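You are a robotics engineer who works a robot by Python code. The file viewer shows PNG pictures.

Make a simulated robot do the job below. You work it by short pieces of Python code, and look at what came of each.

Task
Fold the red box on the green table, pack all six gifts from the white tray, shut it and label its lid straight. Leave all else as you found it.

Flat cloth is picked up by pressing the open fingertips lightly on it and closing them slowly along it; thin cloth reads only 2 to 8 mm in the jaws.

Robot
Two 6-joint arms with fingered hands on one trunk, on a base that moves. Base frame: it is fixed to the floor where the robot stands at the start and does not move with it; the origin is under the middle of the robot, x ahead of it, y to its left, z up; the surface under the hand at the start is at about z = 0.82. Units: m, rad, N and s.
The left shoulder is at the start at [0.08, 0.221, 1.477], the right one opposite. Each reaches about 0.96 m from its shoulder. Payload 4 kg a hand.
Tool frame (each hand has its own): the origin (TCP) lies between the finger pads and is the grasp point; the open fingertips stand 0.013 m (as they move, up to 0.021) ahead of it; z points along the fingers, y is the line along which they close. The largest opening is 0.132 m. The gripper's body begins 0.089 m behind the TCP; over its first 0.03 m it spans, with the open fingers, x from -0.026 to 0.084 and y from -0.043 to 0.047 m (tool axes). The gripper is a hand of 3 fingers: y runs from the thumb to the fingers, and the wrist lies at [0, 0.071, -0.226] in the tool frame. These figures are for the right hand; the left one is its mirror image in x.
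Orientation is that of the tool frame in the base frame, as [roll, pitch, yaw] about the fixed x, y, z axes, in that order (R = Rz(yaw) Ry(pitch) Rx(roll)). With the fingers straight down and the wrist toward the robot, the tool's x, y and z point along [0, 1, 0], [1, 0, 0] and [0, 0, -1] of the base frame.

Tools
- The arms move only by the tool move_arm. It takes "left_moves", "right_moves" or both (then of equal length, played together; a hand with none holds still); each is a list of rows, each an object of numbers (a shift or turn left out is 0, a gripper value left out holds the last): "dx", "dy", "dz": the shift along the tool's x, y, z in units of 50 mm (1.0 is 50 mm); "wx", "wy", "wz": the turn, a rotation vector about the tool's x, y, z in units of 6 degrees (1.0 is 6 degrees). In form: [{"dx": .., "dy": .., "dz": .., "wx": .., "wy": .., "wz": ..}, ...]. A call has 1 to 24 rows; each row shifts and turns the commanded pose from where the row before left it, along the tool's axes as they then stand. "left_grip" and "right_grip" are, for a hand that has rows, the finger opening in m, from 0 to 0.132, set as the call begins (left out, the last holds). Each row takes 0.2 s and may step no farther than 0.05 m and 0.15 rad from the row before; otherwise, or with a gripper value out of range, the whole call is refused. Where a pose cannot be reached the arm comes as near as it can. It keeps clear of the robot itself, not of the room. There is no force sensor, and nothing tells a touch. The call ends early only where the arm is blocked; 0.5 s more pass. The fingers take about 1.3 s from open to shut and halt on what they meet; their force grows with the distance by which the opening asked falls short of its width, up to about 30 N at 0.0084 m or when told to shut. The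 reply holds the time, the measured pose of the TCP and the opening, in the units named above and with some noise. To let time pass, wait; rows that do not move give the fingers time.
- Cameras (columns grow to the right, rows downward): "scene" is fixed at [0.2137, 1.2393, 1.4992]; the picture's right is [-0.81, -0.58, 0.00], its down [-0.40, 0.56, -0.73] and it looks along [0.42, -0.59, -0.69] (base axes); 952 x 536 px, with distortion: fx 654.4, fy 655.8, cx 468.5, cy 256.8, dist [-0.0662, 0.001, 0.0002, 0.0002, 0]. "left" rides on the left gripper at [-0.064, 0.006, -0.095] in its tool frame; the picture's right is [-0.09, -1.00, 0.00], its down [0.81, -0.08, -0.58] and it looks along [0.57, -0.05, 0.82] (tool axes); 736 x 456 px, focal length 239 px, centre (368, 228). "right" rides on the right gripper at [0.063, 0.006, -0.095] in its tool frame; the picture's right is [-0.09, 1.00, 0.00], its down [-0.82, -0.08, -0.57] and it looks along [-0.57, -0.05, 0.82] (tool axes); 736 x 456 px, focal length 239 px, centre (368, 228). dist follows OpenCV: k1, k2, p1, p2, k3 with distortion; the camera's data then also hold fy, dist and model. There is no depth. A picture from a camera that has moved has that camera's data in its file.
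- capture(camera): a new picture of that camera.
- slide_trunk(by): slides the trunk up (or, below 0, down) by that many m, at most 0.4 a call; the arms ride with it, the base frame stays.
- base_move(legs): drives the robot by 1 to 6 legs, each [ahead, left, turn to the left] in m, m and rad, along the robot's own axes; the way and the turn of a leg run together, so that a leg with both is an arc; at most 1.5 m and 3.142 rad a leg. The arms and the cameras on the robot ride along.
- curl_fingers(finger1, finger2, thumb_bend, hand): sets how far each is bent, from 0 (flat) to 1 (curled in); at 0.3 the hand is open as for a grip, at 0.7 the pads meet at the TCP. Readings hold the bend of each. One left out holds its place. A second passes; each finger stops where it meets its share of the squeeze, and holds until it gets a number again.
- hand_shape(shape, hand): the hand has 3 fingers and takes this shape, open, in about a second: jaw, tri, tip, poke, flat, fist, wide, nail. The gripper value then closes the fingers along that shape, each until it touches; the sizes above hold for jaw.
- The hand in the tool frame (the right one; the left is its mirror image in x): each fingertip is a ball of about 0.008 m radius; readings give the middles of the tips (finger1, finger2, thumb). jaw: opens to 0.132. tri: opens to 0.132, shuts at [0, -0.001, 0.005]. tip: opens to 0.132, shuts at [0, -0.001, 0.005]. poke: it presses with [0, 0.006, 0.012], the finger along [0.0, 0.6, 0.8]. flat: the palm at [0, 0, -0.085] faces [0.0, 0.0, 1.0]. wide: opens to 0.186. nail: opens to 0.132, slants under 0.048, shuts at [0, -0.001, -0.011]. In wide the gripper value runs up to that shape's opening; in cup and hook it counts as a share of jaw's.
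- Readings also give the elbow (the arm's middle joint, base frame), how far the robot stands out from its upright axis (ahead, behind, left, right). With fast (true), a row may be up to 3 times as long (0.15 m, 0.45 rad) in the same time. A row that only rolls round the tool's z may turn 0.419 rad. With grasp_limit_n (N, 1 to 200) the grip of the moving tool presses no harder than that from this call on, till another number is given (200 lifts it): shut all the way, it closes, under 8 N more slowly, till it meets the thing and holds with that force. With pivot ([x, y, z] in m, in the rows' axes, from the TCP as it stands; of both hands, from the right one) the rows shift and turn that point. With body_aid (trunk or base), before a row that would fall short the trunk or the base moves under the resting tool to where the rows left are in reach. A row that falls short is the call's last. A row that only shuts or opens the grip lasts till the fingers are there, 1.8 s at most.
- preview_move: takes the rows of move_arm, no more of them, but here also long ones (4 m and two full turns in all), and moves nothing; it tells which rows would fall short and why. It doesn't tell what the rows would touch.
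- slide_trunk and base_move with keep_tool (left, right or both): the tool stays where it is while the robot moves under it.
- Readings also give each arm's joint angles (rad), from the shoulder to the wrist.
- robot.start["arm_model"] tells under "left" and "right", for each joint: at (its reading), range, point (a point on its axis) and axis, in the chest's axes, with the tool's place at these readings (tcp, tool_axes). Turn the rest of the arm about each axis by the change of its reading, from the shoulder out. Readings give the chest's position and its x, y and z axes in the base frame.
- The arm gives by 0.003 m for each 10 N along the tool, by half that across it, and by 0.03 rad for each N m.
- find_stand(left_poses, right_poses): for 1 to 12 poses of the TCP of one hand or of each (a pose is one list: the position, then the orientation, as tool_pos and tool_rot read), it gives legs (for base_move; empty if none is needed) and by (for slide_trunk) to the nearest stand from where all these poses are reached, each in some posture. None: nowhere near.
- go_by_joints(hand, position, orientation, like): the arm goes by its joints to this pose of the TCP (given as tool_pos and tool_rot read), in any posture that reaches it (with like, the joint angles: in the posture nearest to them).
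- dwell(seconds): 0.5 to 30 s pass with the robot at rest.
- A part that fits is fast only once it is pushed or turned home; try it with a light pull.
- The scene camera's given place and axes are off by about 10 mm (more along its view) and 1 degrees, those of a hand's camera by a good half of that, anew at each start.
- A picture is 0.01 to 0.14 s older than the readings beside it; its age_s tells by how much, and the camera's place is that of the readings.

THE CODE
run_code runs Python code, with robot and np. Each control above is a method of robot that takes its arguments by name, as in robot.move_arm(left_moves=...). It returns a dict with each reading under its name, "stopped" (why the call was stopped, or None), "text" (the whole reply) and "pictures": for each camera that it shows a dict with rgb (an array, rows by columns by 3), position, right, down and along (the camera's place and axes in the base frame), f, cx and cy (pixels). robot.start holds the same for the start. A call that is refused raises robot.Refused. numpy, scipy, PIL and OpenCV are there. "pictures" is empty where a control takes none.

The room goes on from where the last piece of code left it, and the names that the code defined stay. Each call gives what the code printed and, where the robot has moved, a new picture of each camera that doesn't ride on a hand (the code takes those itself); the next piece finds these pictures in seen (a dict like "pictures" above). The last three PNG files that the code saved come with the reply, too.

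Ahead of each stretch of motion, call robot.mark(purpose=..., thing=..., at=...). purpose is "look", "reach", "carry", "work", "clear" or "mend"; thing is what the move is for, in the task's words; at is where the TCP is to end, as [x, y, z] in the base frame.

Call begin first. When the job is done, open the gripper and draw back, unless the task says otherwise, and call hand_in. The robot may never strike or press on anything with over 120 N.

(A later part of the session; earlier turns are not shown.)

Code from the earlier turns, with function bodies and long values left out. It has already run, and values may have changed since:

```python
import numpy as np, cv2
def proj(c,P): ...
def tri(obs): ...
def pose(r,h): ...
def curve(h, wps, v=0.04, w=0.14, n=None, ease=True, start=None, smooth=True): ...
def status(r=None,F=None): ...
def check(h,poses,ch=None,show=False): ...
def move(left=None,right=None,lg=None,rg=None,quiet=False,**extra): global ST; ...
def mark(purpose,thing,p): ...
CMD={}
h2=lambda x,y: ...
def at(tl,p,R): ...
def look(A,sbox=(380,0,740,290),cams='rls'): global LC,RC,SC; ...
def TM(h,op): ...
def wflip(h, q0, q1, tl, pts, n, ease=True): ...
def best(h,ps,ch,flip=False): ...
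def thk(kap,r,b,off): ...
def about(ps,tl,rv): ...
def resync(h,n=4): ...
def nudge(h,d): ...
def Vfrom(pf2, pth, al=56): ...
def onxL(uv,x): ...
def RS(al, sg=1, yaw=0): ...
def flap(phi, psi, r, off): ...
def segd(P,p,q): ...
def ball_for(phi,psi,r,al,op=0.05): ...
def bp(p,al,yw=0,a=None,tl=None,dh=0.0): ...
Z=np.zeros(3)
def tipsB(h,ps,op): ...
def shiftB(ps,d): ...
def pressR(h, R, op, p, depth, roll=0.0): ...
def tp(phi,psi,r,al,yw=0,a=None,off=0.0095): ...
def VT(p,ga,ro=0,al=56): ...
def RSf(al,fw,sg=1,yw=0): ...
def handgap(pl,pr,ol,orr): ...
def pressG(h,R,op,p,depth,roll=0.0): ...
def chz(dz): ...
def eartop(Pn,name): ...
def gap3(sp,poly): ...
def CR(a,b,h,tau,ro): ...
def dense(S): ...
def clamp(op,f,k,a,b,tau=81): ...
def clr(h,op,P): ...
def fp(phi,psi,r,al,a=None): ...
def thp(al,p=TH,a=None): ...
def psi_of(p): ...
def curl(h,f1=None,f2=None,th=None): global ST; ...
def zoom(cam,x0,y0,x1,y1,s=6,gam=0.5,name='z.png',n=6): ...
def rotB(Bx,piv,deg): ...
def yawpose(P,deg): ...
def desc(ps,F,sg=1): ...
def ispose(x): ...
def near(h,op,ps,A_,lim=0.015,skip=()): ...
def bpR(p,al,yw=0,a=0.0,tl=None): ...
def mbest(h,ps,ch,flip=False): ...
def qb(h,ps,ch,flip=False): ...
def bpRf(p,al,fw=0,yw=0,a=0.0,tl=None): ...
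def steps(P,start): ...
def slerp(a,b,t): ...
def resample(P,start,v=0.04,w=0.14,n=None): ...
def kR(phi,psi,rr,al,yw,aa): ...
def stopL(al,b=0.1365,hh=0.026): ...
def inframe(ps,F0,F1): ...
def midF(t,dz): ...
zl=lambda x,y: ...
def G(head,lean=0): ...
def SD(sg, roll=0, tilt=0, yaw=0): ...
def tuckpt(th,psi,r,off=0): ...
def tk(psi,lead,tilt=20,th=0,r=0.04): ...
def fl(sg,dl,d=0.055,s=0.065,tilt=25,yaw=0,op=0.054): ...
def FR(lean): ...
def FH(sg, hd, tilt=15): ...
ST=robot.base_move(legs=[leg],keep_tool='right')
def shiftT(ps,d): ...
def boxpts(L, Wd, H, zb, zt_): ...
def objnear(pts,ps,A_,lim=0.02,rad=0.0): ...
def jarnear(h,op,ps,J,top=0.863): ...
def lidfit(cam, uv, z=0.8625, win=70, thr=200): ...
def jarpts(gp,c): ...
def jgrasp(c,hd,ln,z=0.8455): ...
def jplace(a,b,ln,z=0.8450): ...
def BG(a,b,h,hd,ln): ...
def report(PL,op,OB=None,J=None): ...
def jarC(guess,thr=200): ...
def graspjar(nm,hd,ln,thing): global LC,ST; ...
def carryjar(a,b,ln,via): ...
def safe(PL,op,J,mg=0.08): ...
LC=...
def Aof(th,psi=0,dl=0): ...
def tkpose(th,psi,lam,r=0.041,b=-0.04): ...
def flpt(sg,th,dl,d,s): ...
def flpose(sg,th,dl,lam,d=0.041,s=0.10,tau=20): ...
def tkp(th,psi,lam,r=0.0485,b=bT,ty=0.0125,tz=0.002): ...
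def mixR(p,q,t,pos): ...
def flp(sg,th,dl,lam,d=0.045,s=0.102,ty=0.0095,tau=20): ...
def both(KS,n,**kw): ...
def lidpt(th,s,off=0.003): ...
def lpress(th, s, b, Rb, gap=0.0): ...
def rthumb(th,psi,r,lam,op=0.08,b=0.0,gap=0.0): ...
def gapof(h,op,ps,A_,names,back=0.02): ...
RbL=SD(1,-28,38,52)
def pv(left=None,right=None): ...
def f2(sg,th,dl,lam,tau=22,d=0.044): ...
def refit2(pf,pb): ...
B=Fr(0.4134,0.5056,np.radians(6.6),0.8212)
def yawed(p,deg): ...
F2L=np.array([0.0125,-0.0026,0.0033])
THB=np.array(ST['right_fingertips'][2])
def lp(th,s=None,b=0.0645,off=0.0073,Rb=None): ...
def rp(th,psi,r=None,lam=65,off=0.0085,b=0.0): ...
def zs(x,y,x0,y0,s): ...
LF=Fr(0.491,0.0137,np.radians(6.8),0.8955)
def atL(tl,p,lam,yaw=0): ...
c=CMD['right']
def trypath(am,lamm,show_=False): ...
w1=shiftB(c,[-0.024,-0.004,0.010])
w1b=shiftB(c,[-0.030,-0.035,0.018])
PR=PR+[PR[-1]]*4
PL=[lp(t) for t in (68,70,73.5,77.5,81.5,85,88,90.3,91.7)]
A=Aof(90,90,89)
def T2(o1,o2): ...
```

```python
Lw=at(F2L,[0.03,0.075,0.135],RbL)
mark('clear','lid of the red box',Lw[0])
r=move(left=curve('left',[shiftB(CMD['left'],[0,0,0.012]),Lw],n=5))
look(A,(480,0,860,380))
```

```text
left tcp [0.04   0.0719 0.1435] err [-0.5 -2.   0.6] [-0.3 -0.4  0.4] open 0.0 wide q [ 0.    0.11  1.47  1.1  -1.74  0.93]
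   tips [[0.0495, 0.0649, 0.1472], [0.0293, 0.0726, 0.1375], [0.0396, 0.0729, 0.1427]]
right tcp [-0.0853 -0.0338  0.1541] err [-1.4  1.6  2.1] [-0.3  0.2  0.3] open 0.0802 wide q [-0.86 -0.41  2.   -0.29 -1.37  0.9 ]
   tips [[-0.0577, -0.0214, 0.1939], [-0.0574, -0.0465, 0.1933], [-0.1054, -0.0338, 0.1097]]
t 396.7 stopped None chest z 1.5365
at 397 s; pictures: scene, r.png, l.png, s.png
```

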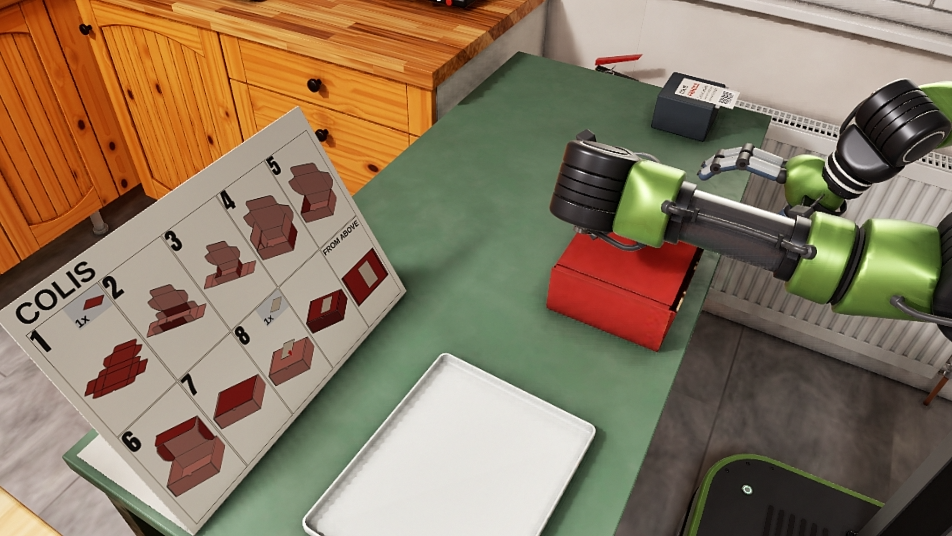

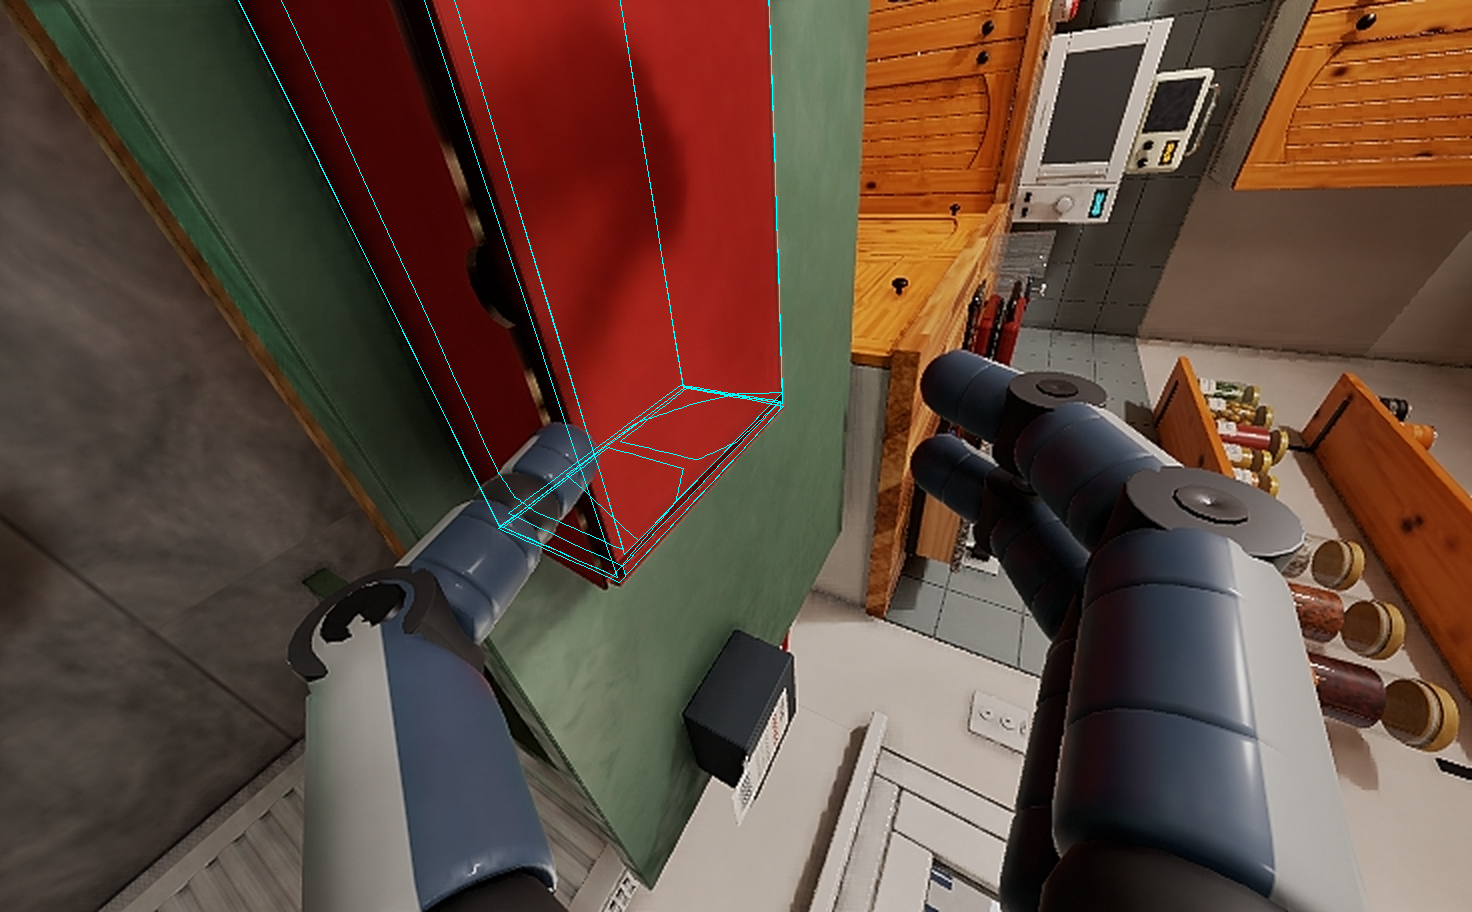

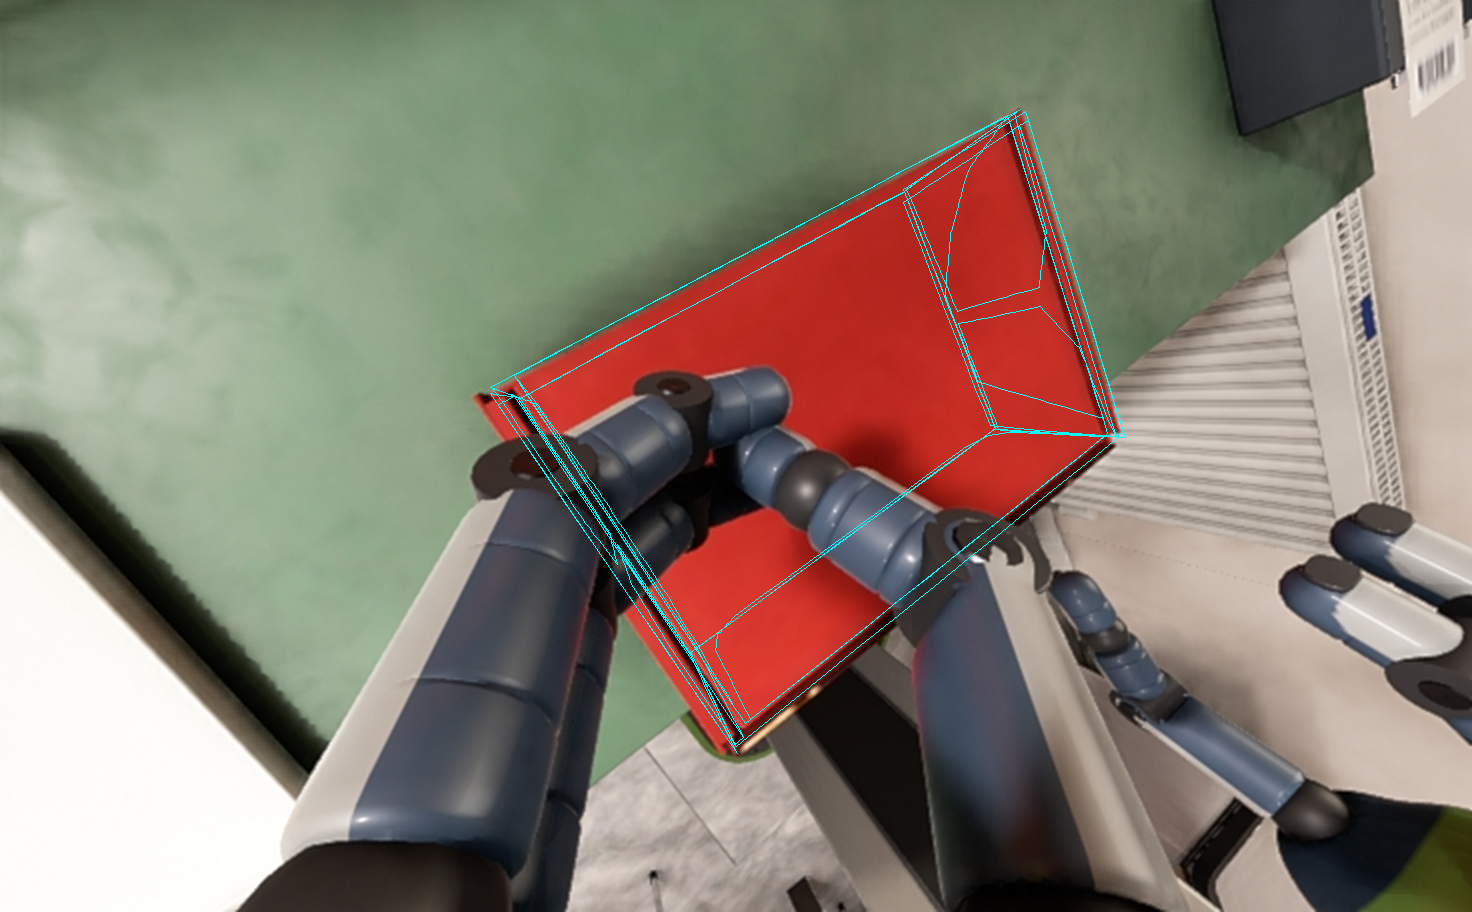

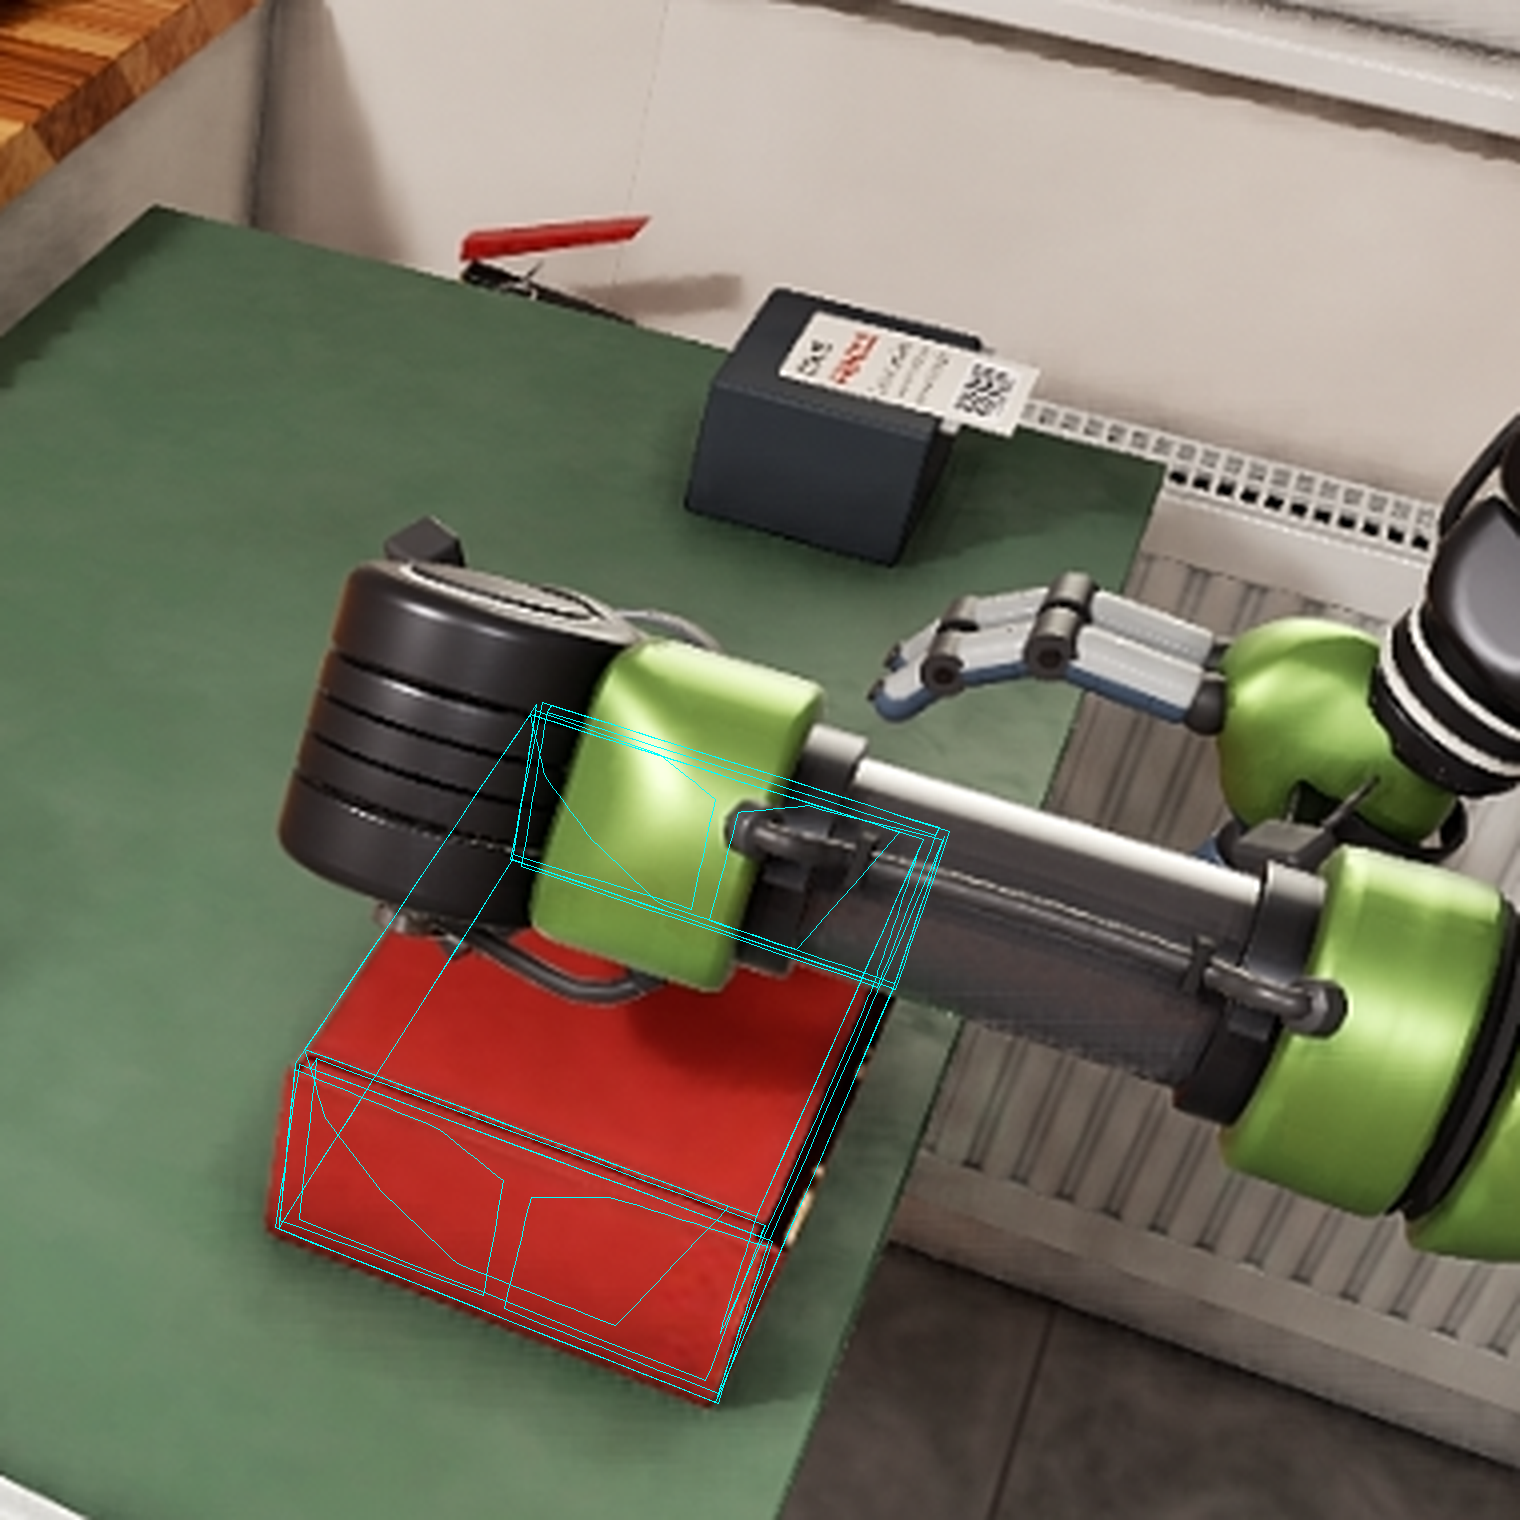

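```python
c=CMD['right']
pre=atL([0,0,0.004],[-0.088,0,0.0],87)
w2=at(Z,[-0.055,-0.13,0.162],FR(57)); w3=at(Z,[0.0,-0.27,0.155],FR(56)); w4=at(Z,[-0.045,-0.41,0.12],FR(72)); w5=at(Z,[-0.072,-0.475,0.087],FR(84))
P=curve('right',[w2,w3,w4,w5,pre],v=0.04)
print(len(P),pv(right=P)); check('right',P)
print([near('right',0.034,q,A,0.02) for q in P])
print([np.round(LF.l(q[0]),3).tolist() for q in P[-5:]])
ok=pv(right=P)==['every row is in reach']
if ok:
    mark('reach','label',pre[0])
    r=move(right=P,rg=0.034)
    look(None,(600,20,840,220),'rs')
```

```text
14 ['every row is in reach']
right 14 rows; margins [0.54 0.49 0.46 0.47 0.5  0.53 0.56 0.6  0.66 0.74 0.84 0.76 0.65 0.62] max dq 0.26 end q [ 1.25 -0.08  1.21  0.93 -1.03 -1.69]
[[], [], [], [], [], [], [], [], [], [], [], [], [], ['table:th@60 18']]
[[-0.054, 0.117, 0.056], [-0.068, 0.082, 0.044], [-0.084, 0.05, 0.028], [-0.093, 0.017, 0.01], [-0.092, -0.0, 0.0]]
left tcp [0.0399 0.072  0.1437] err [-0.6 -1.9  0.8] [-0.3 -0.4  0.4] open 0.0 wide q [ 0.    0.11  1.48  1.1  -1.74  0.93]
   tips [[0.0494, 0.065, 0.1474], [0.0292, 0.0727, 0.1377], [0.0395, 0.073, 0.1429]]
right tcp [-0.0729 -0.4973  0.0775] err [-1.5  0.6  3. ] [-0.2  0.2  0.3] open 0.0344 wide q [ 1.26 -0.08  1.23  0.92 -1.05 -1.69]
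   tips [[-0.0674, -0.4856, 0.1021], [-0.0666, -0.5087, 0.1017], [-0.0702, -0.497, 0.0519]]
t 400.2 stopped None chest z 1.5365
at 400 s; pictures: scene, r.png, s.png
```

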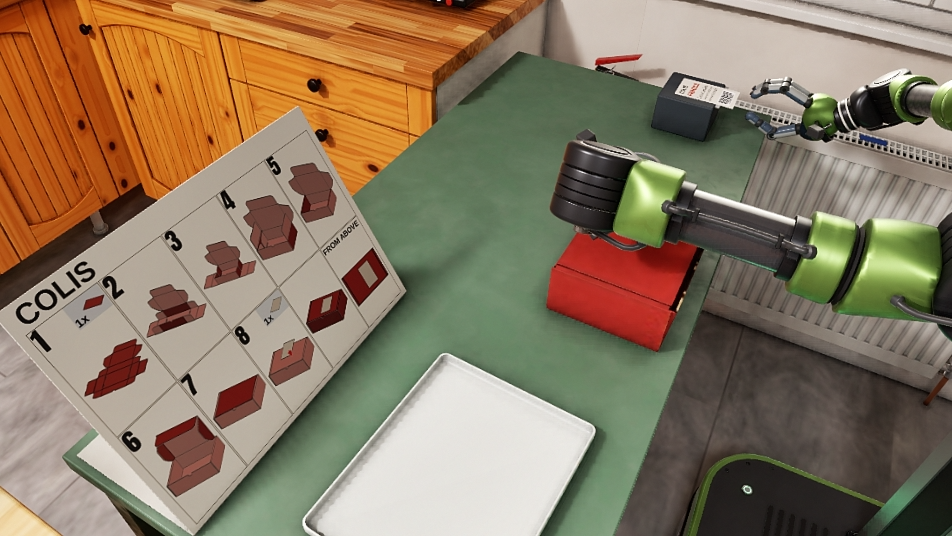

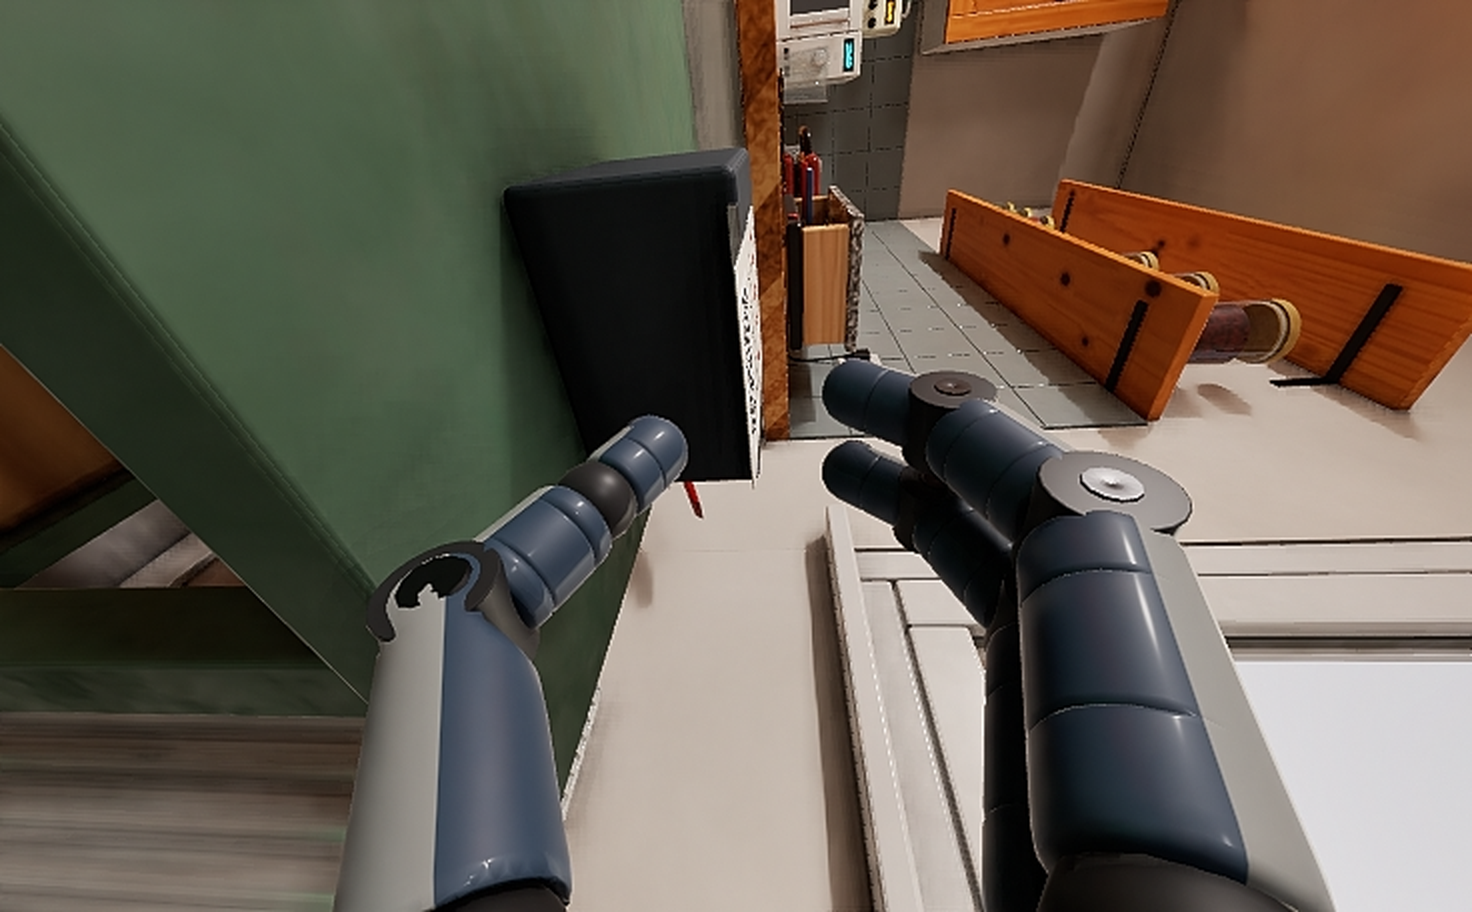

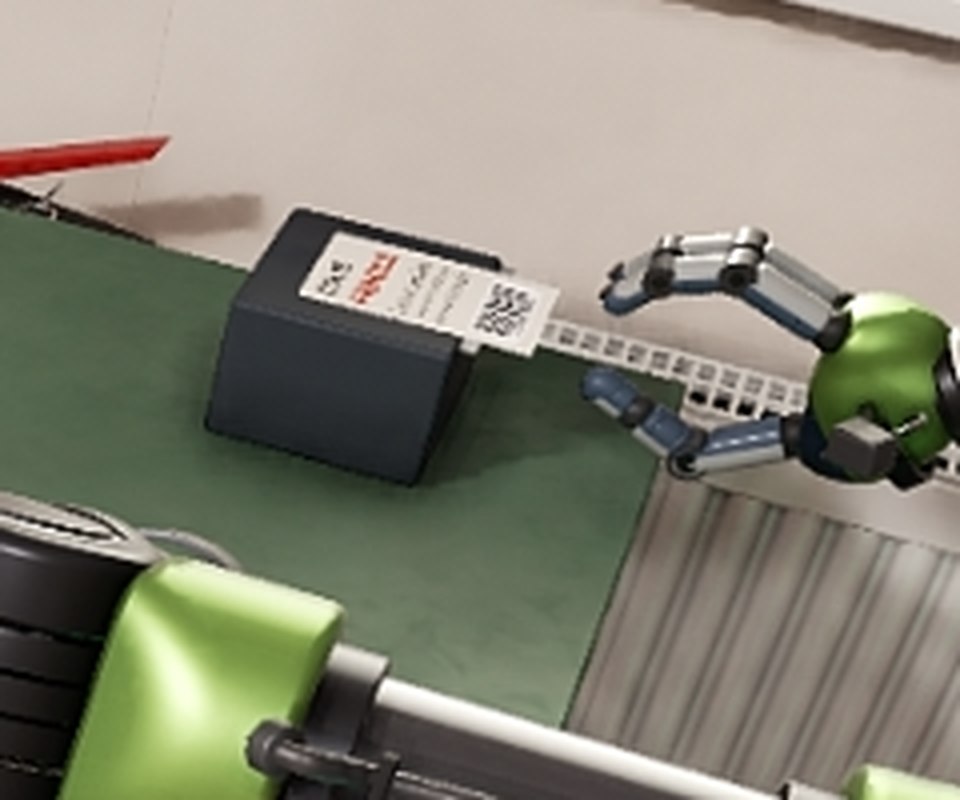

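```python
status()
from PIL import Image, ImageDraw
def labov(cam,C,pts,box,s,name):
    x0,y0,x1,y1=box
    im=Image.fromarray(np.clip(C['rgb'],0,255).astype(np.uint8)).crop(box).resize(((x1-x0)*s,(y1-y0)*s),Image.BICUBIC)
    d=ImageDraw.Draw(im)
    for p in pts:
        u=np.array(proj(C,np.array(p))).ravel()[:2]
        x,y=(u[0]+0.5-x0)*s,(u[1]+0.5-y0)*s
        d.ellipse([x-4,y-4,x+4,y+4],outline=(0,255,255))
    im.save(name)
LP=[LF.w(np.array([a,b,0.0])) for a,b in [(0.057,0.0385),(0.057,-0.0385),(-0.057,-0.0385),(-0.057,0.0385),(-0.057,0)]]
labov('right',RC,LP,(330,60,430,260),6,'z1.png')
```

```text
left tcp [0.0399 0.072  0.1437] err [-0.6 -1.9  0.8] [-0.3 -0.4  0.4] open 0.0 wide q [ 0.    0.11  1.48  1.1  -1.74  0.93]
   tips [[0.0494, 0.065, 0.1474], [0.0292, 0.0727, 0.1377], [0.0395, 0.073, 0.1429]]
right tcp [-0.0729 -0.4973  0.0775] err [-1.5  0.6  3. ] [-0.2  0.2  0.3] open 0.0344 wide q [ 1.26 -0.08  1.23  0.92 -1.05 -1.69]
   tips [[-0.0674, -0.4856, 0.1021], [-0.0666, -0.5087, 0.1017], [-0.0702, -0.497, 0.0519]]
t 400.2 stopped None chest z 1.5365
at 400 s; pictures: z1.png
```

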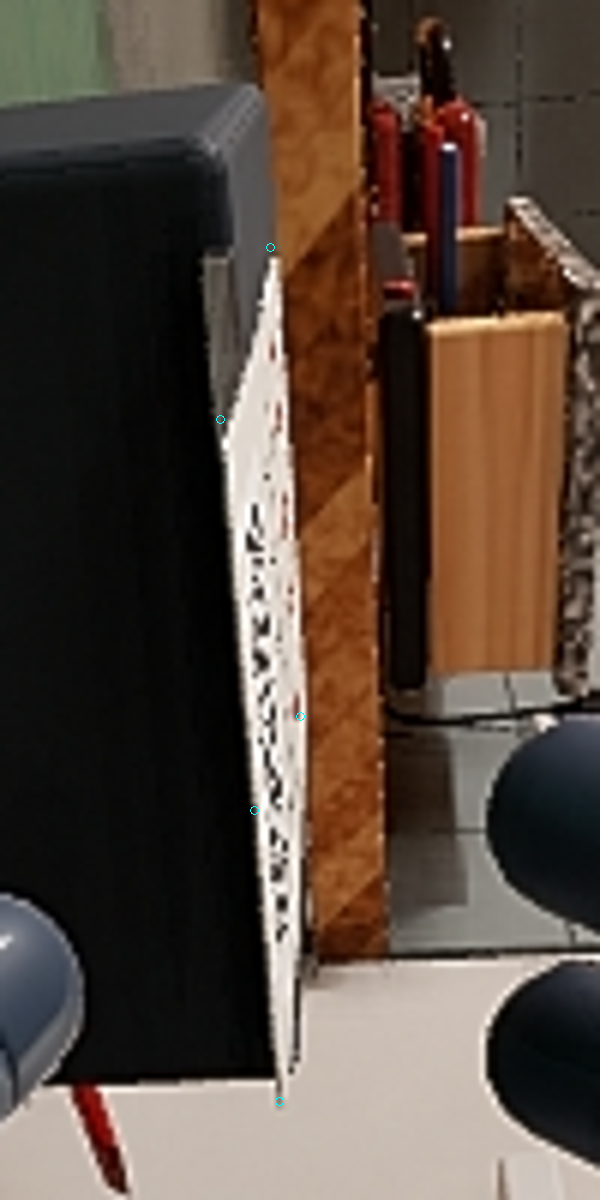

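```python
g=atL([0,0,0.004],[-0.0435,-0.0008,-0.0015],88)
mark('reach','label',g[0])
r=move(right=curve('right',[g],n=4),quiet=True)
print(np.round(LF.l(pose(ST,'right')[0]),4))
r=move(right=[g],rg=0.0,grasp_limit_n=15)
print(np.round(LF.l(pose(ST,'right')[0]),4),np.round(ST['right_fingertips'],4).tolist())
look(None,(600,20,840,220),'rs')
```

```text
[-0.0484  0.      0.    ]
left tcp [0.0405 0.0716 0.1434] err [-0.  -2.3  0.5] [-0.3 -0.4  0.4] open 0.0 wide q [ 0.    0.11  1.47  1.1  -1.74  0.93]
   tips [[0.05, 0.0647, 0.1471], [0.0297, 0.0724, 0.1374], [0.0401, 0.0727, 0.1426]]
right tcp [-0.0267 -0.4974  0.074 ] err [0.3 1.1 1.1] [-0.1  0.   0. ] open 0.0004 wide q [ 1.13 -0.02  1.14  0.97 -0.94 -1.65]
   tips [[-0.0221, -0.485, 0.0801], [-0.0221, -0.5094, 0.08], [-0.0228, -0.4981, 0.0668]]
t 403.5 stopped None chest z 1.5351
[-0.0472  0.0003 -0.0003] [[0.0124, 0.0063, 0.0044], [-0.012, 0.0061, 0.0043], [-0.0007, -0.0071, 0.0041]]
at 403 s; pictures: scene, r.png, s.png
```

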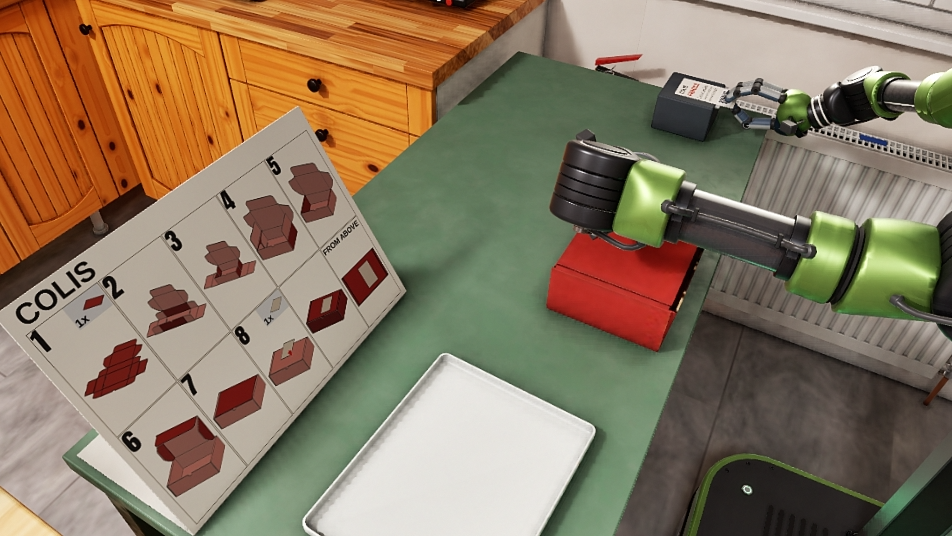

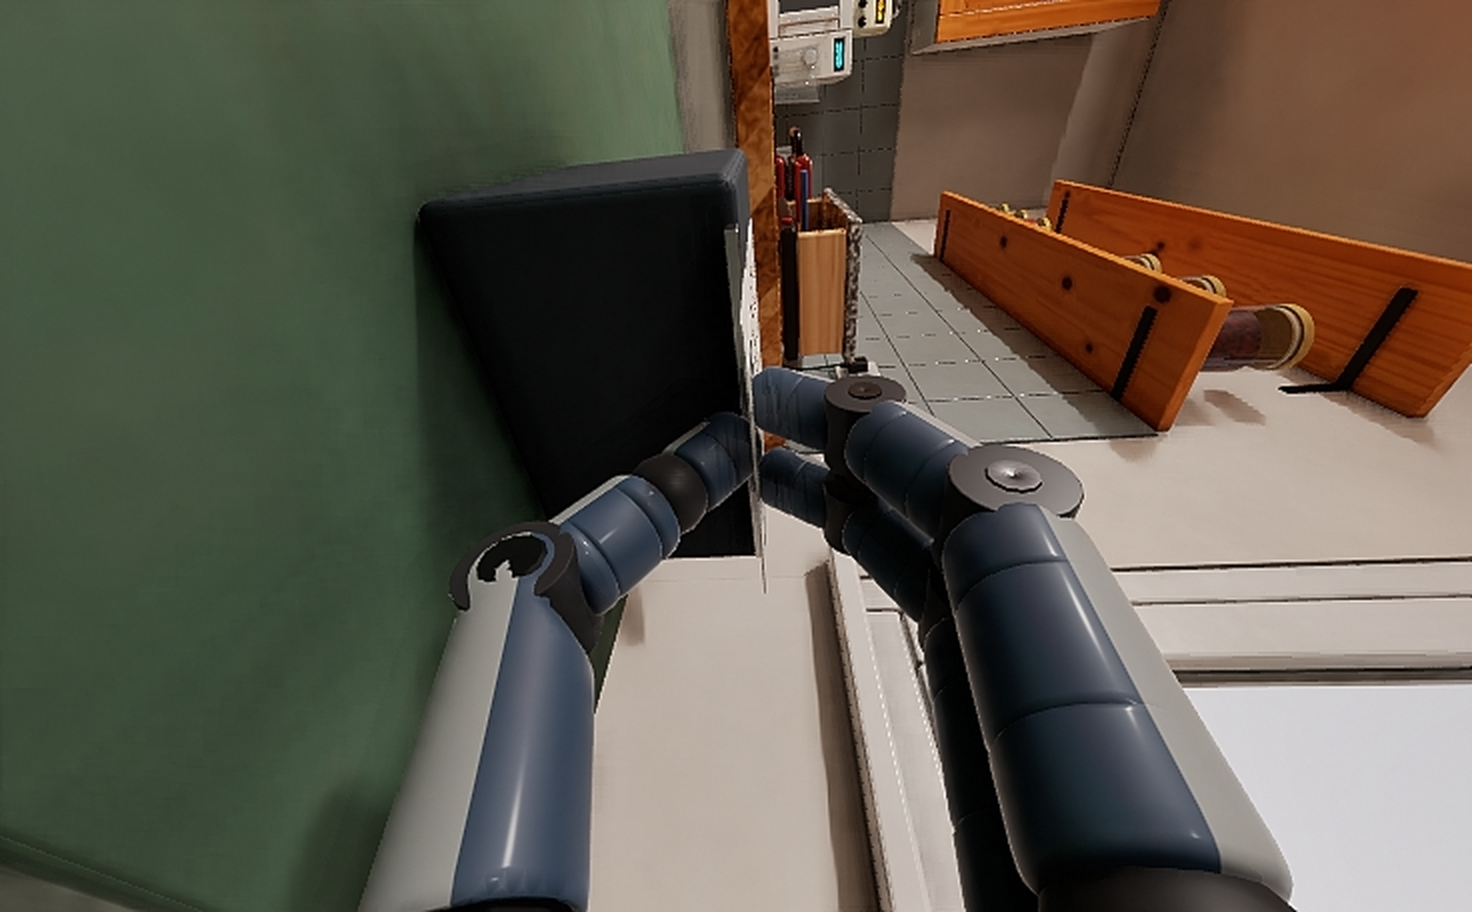

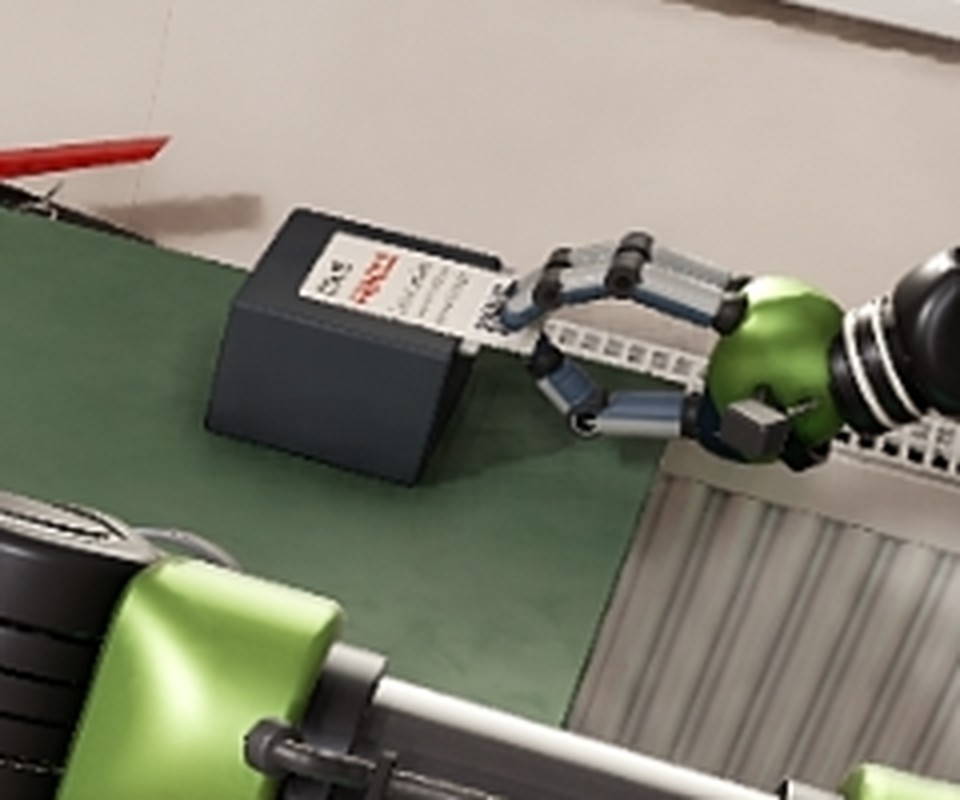

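```python
q1=atL([0,0,0.004],[-0.054,-0.0008,0.003],88); q2=atL([0,0,0.004],[-0.072,-0.0008,0.022],88)
mark('work','label',q2[0])
P=curve('right',[q1,q2],n=6)
print(pv(right=P))
r=move(right=P)
look(None,(600,20,840,220),'rs')
```

```text
['every row is in reach']
left tcp [0.04   0.0716 0.1435] err [-0.5 -2.3  0.6] [-0.3 -0.4  0.4] open 0.0 wide q [ 0.    0.11  1.47  1.1  -1.74  0.93]
   tips [[0.0495, 0.0646, 0.1472], [0.0292, 0.0723, 0.1375], [0.0395, 0.0726, 0.1427]]
right tcp [-0.0566 -0.4997  0.0979] err [-1.2 -1.1  1.5] [-0.1  0.   0.2] open 0.0 wide q [ 1.22 -0.09  1.29  0.92 -1.06 -1.62]
   tips [[-0.0521, -0.4873, 0.104], [-0.0514, -0.5116, 0.1026], [-0.0528, -0.5004, 0.0907]]
t 405.3 stopped None chest z 1.535
at 405 s; pictures: scene, r.png, s.png
```

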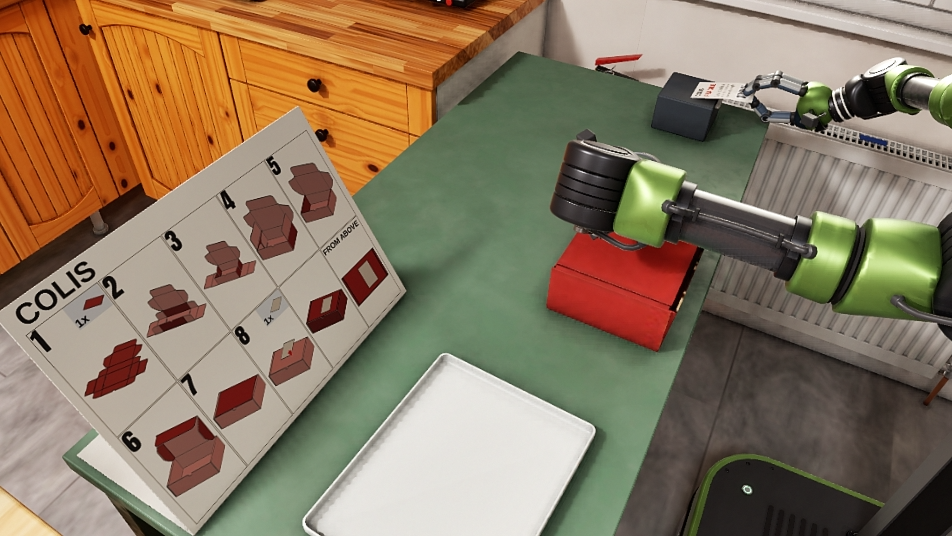

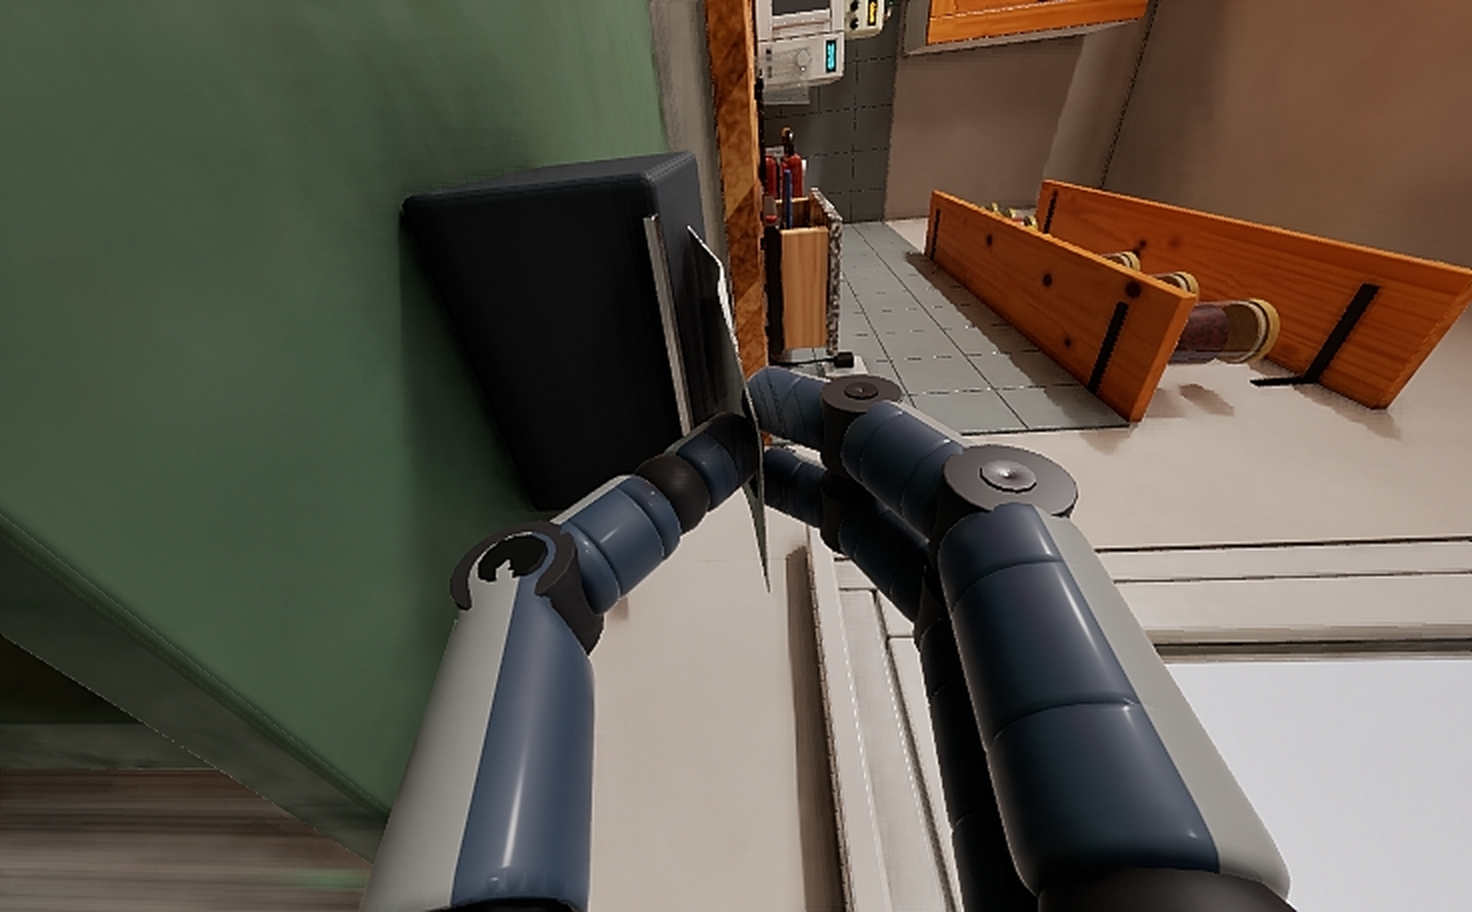

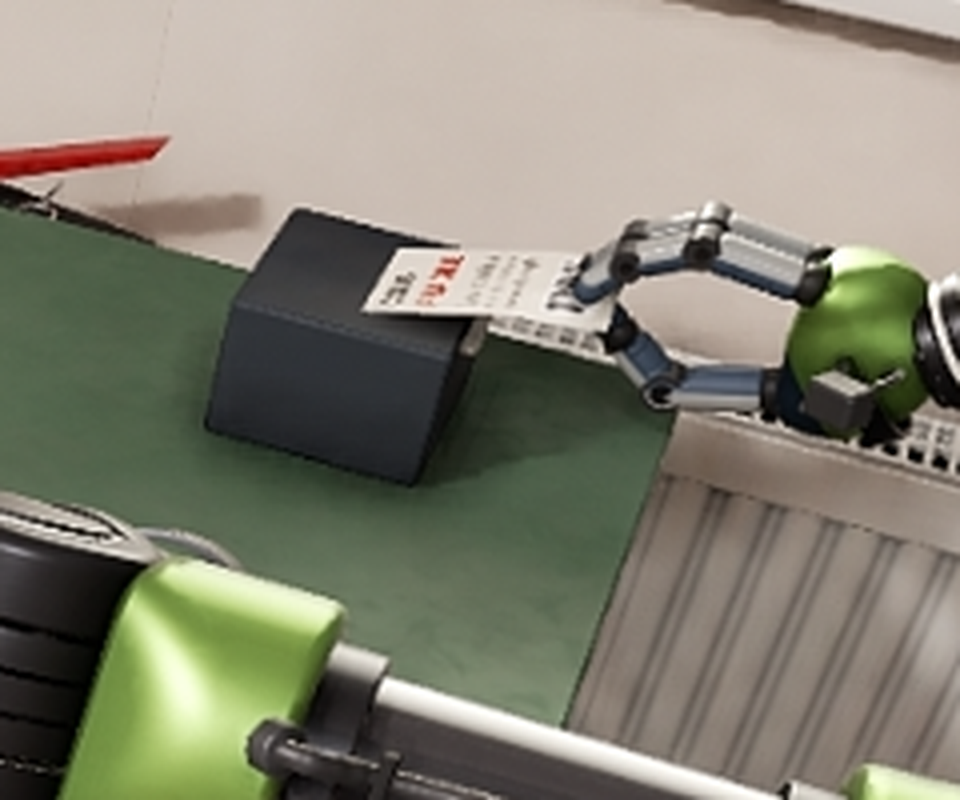

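```python
q3=atL([0,0,0.004],[-0.070,0.004,0.055],88); q4=atL([0,0,0.004],[-0.055,0.035,0.092],87)
P=curve('right',[q3,q4],n=5)
print(pv(right=P))
mark('carry','label',at(Z,[-0.047,-0.0215,0.11],FR(70))[0])
r=move(right=P)
look(None,(600,0,840,200),'rls')
```

```text
['every row is in reach']
left tcp [0.0401 0.0718 0.1436] err [-0.4 -2.1  0.7] [-0.3 -0.4  0.4] open 0.0 wide q [ 0.    0.11  1.47  1.1  -1.74  0.93]
   tips [[0.0496, 0.0648, 0.1473], [0.0293, 0.0725, 0.1376], [0.0397, 0.0728, 0.1428]]
right tcp [-0.0383 -0.4616  0.168 ] err [0.3 1.2 1.5] [-0.2 -0.   0. ] open 0.0 wide q [ 1.1  -0.23  1.65  0.81 -1.11 -1.35]
   tips [[-0.0336, -0.4491, 0.174], [-0.033, -0.4734, 0.1727], [-0.0346, -0.4623, 0.1607]]
t 406.8 stopped None chest z 1.535
at 407 s; pictures: scene, r.png, l.png, s.png
```

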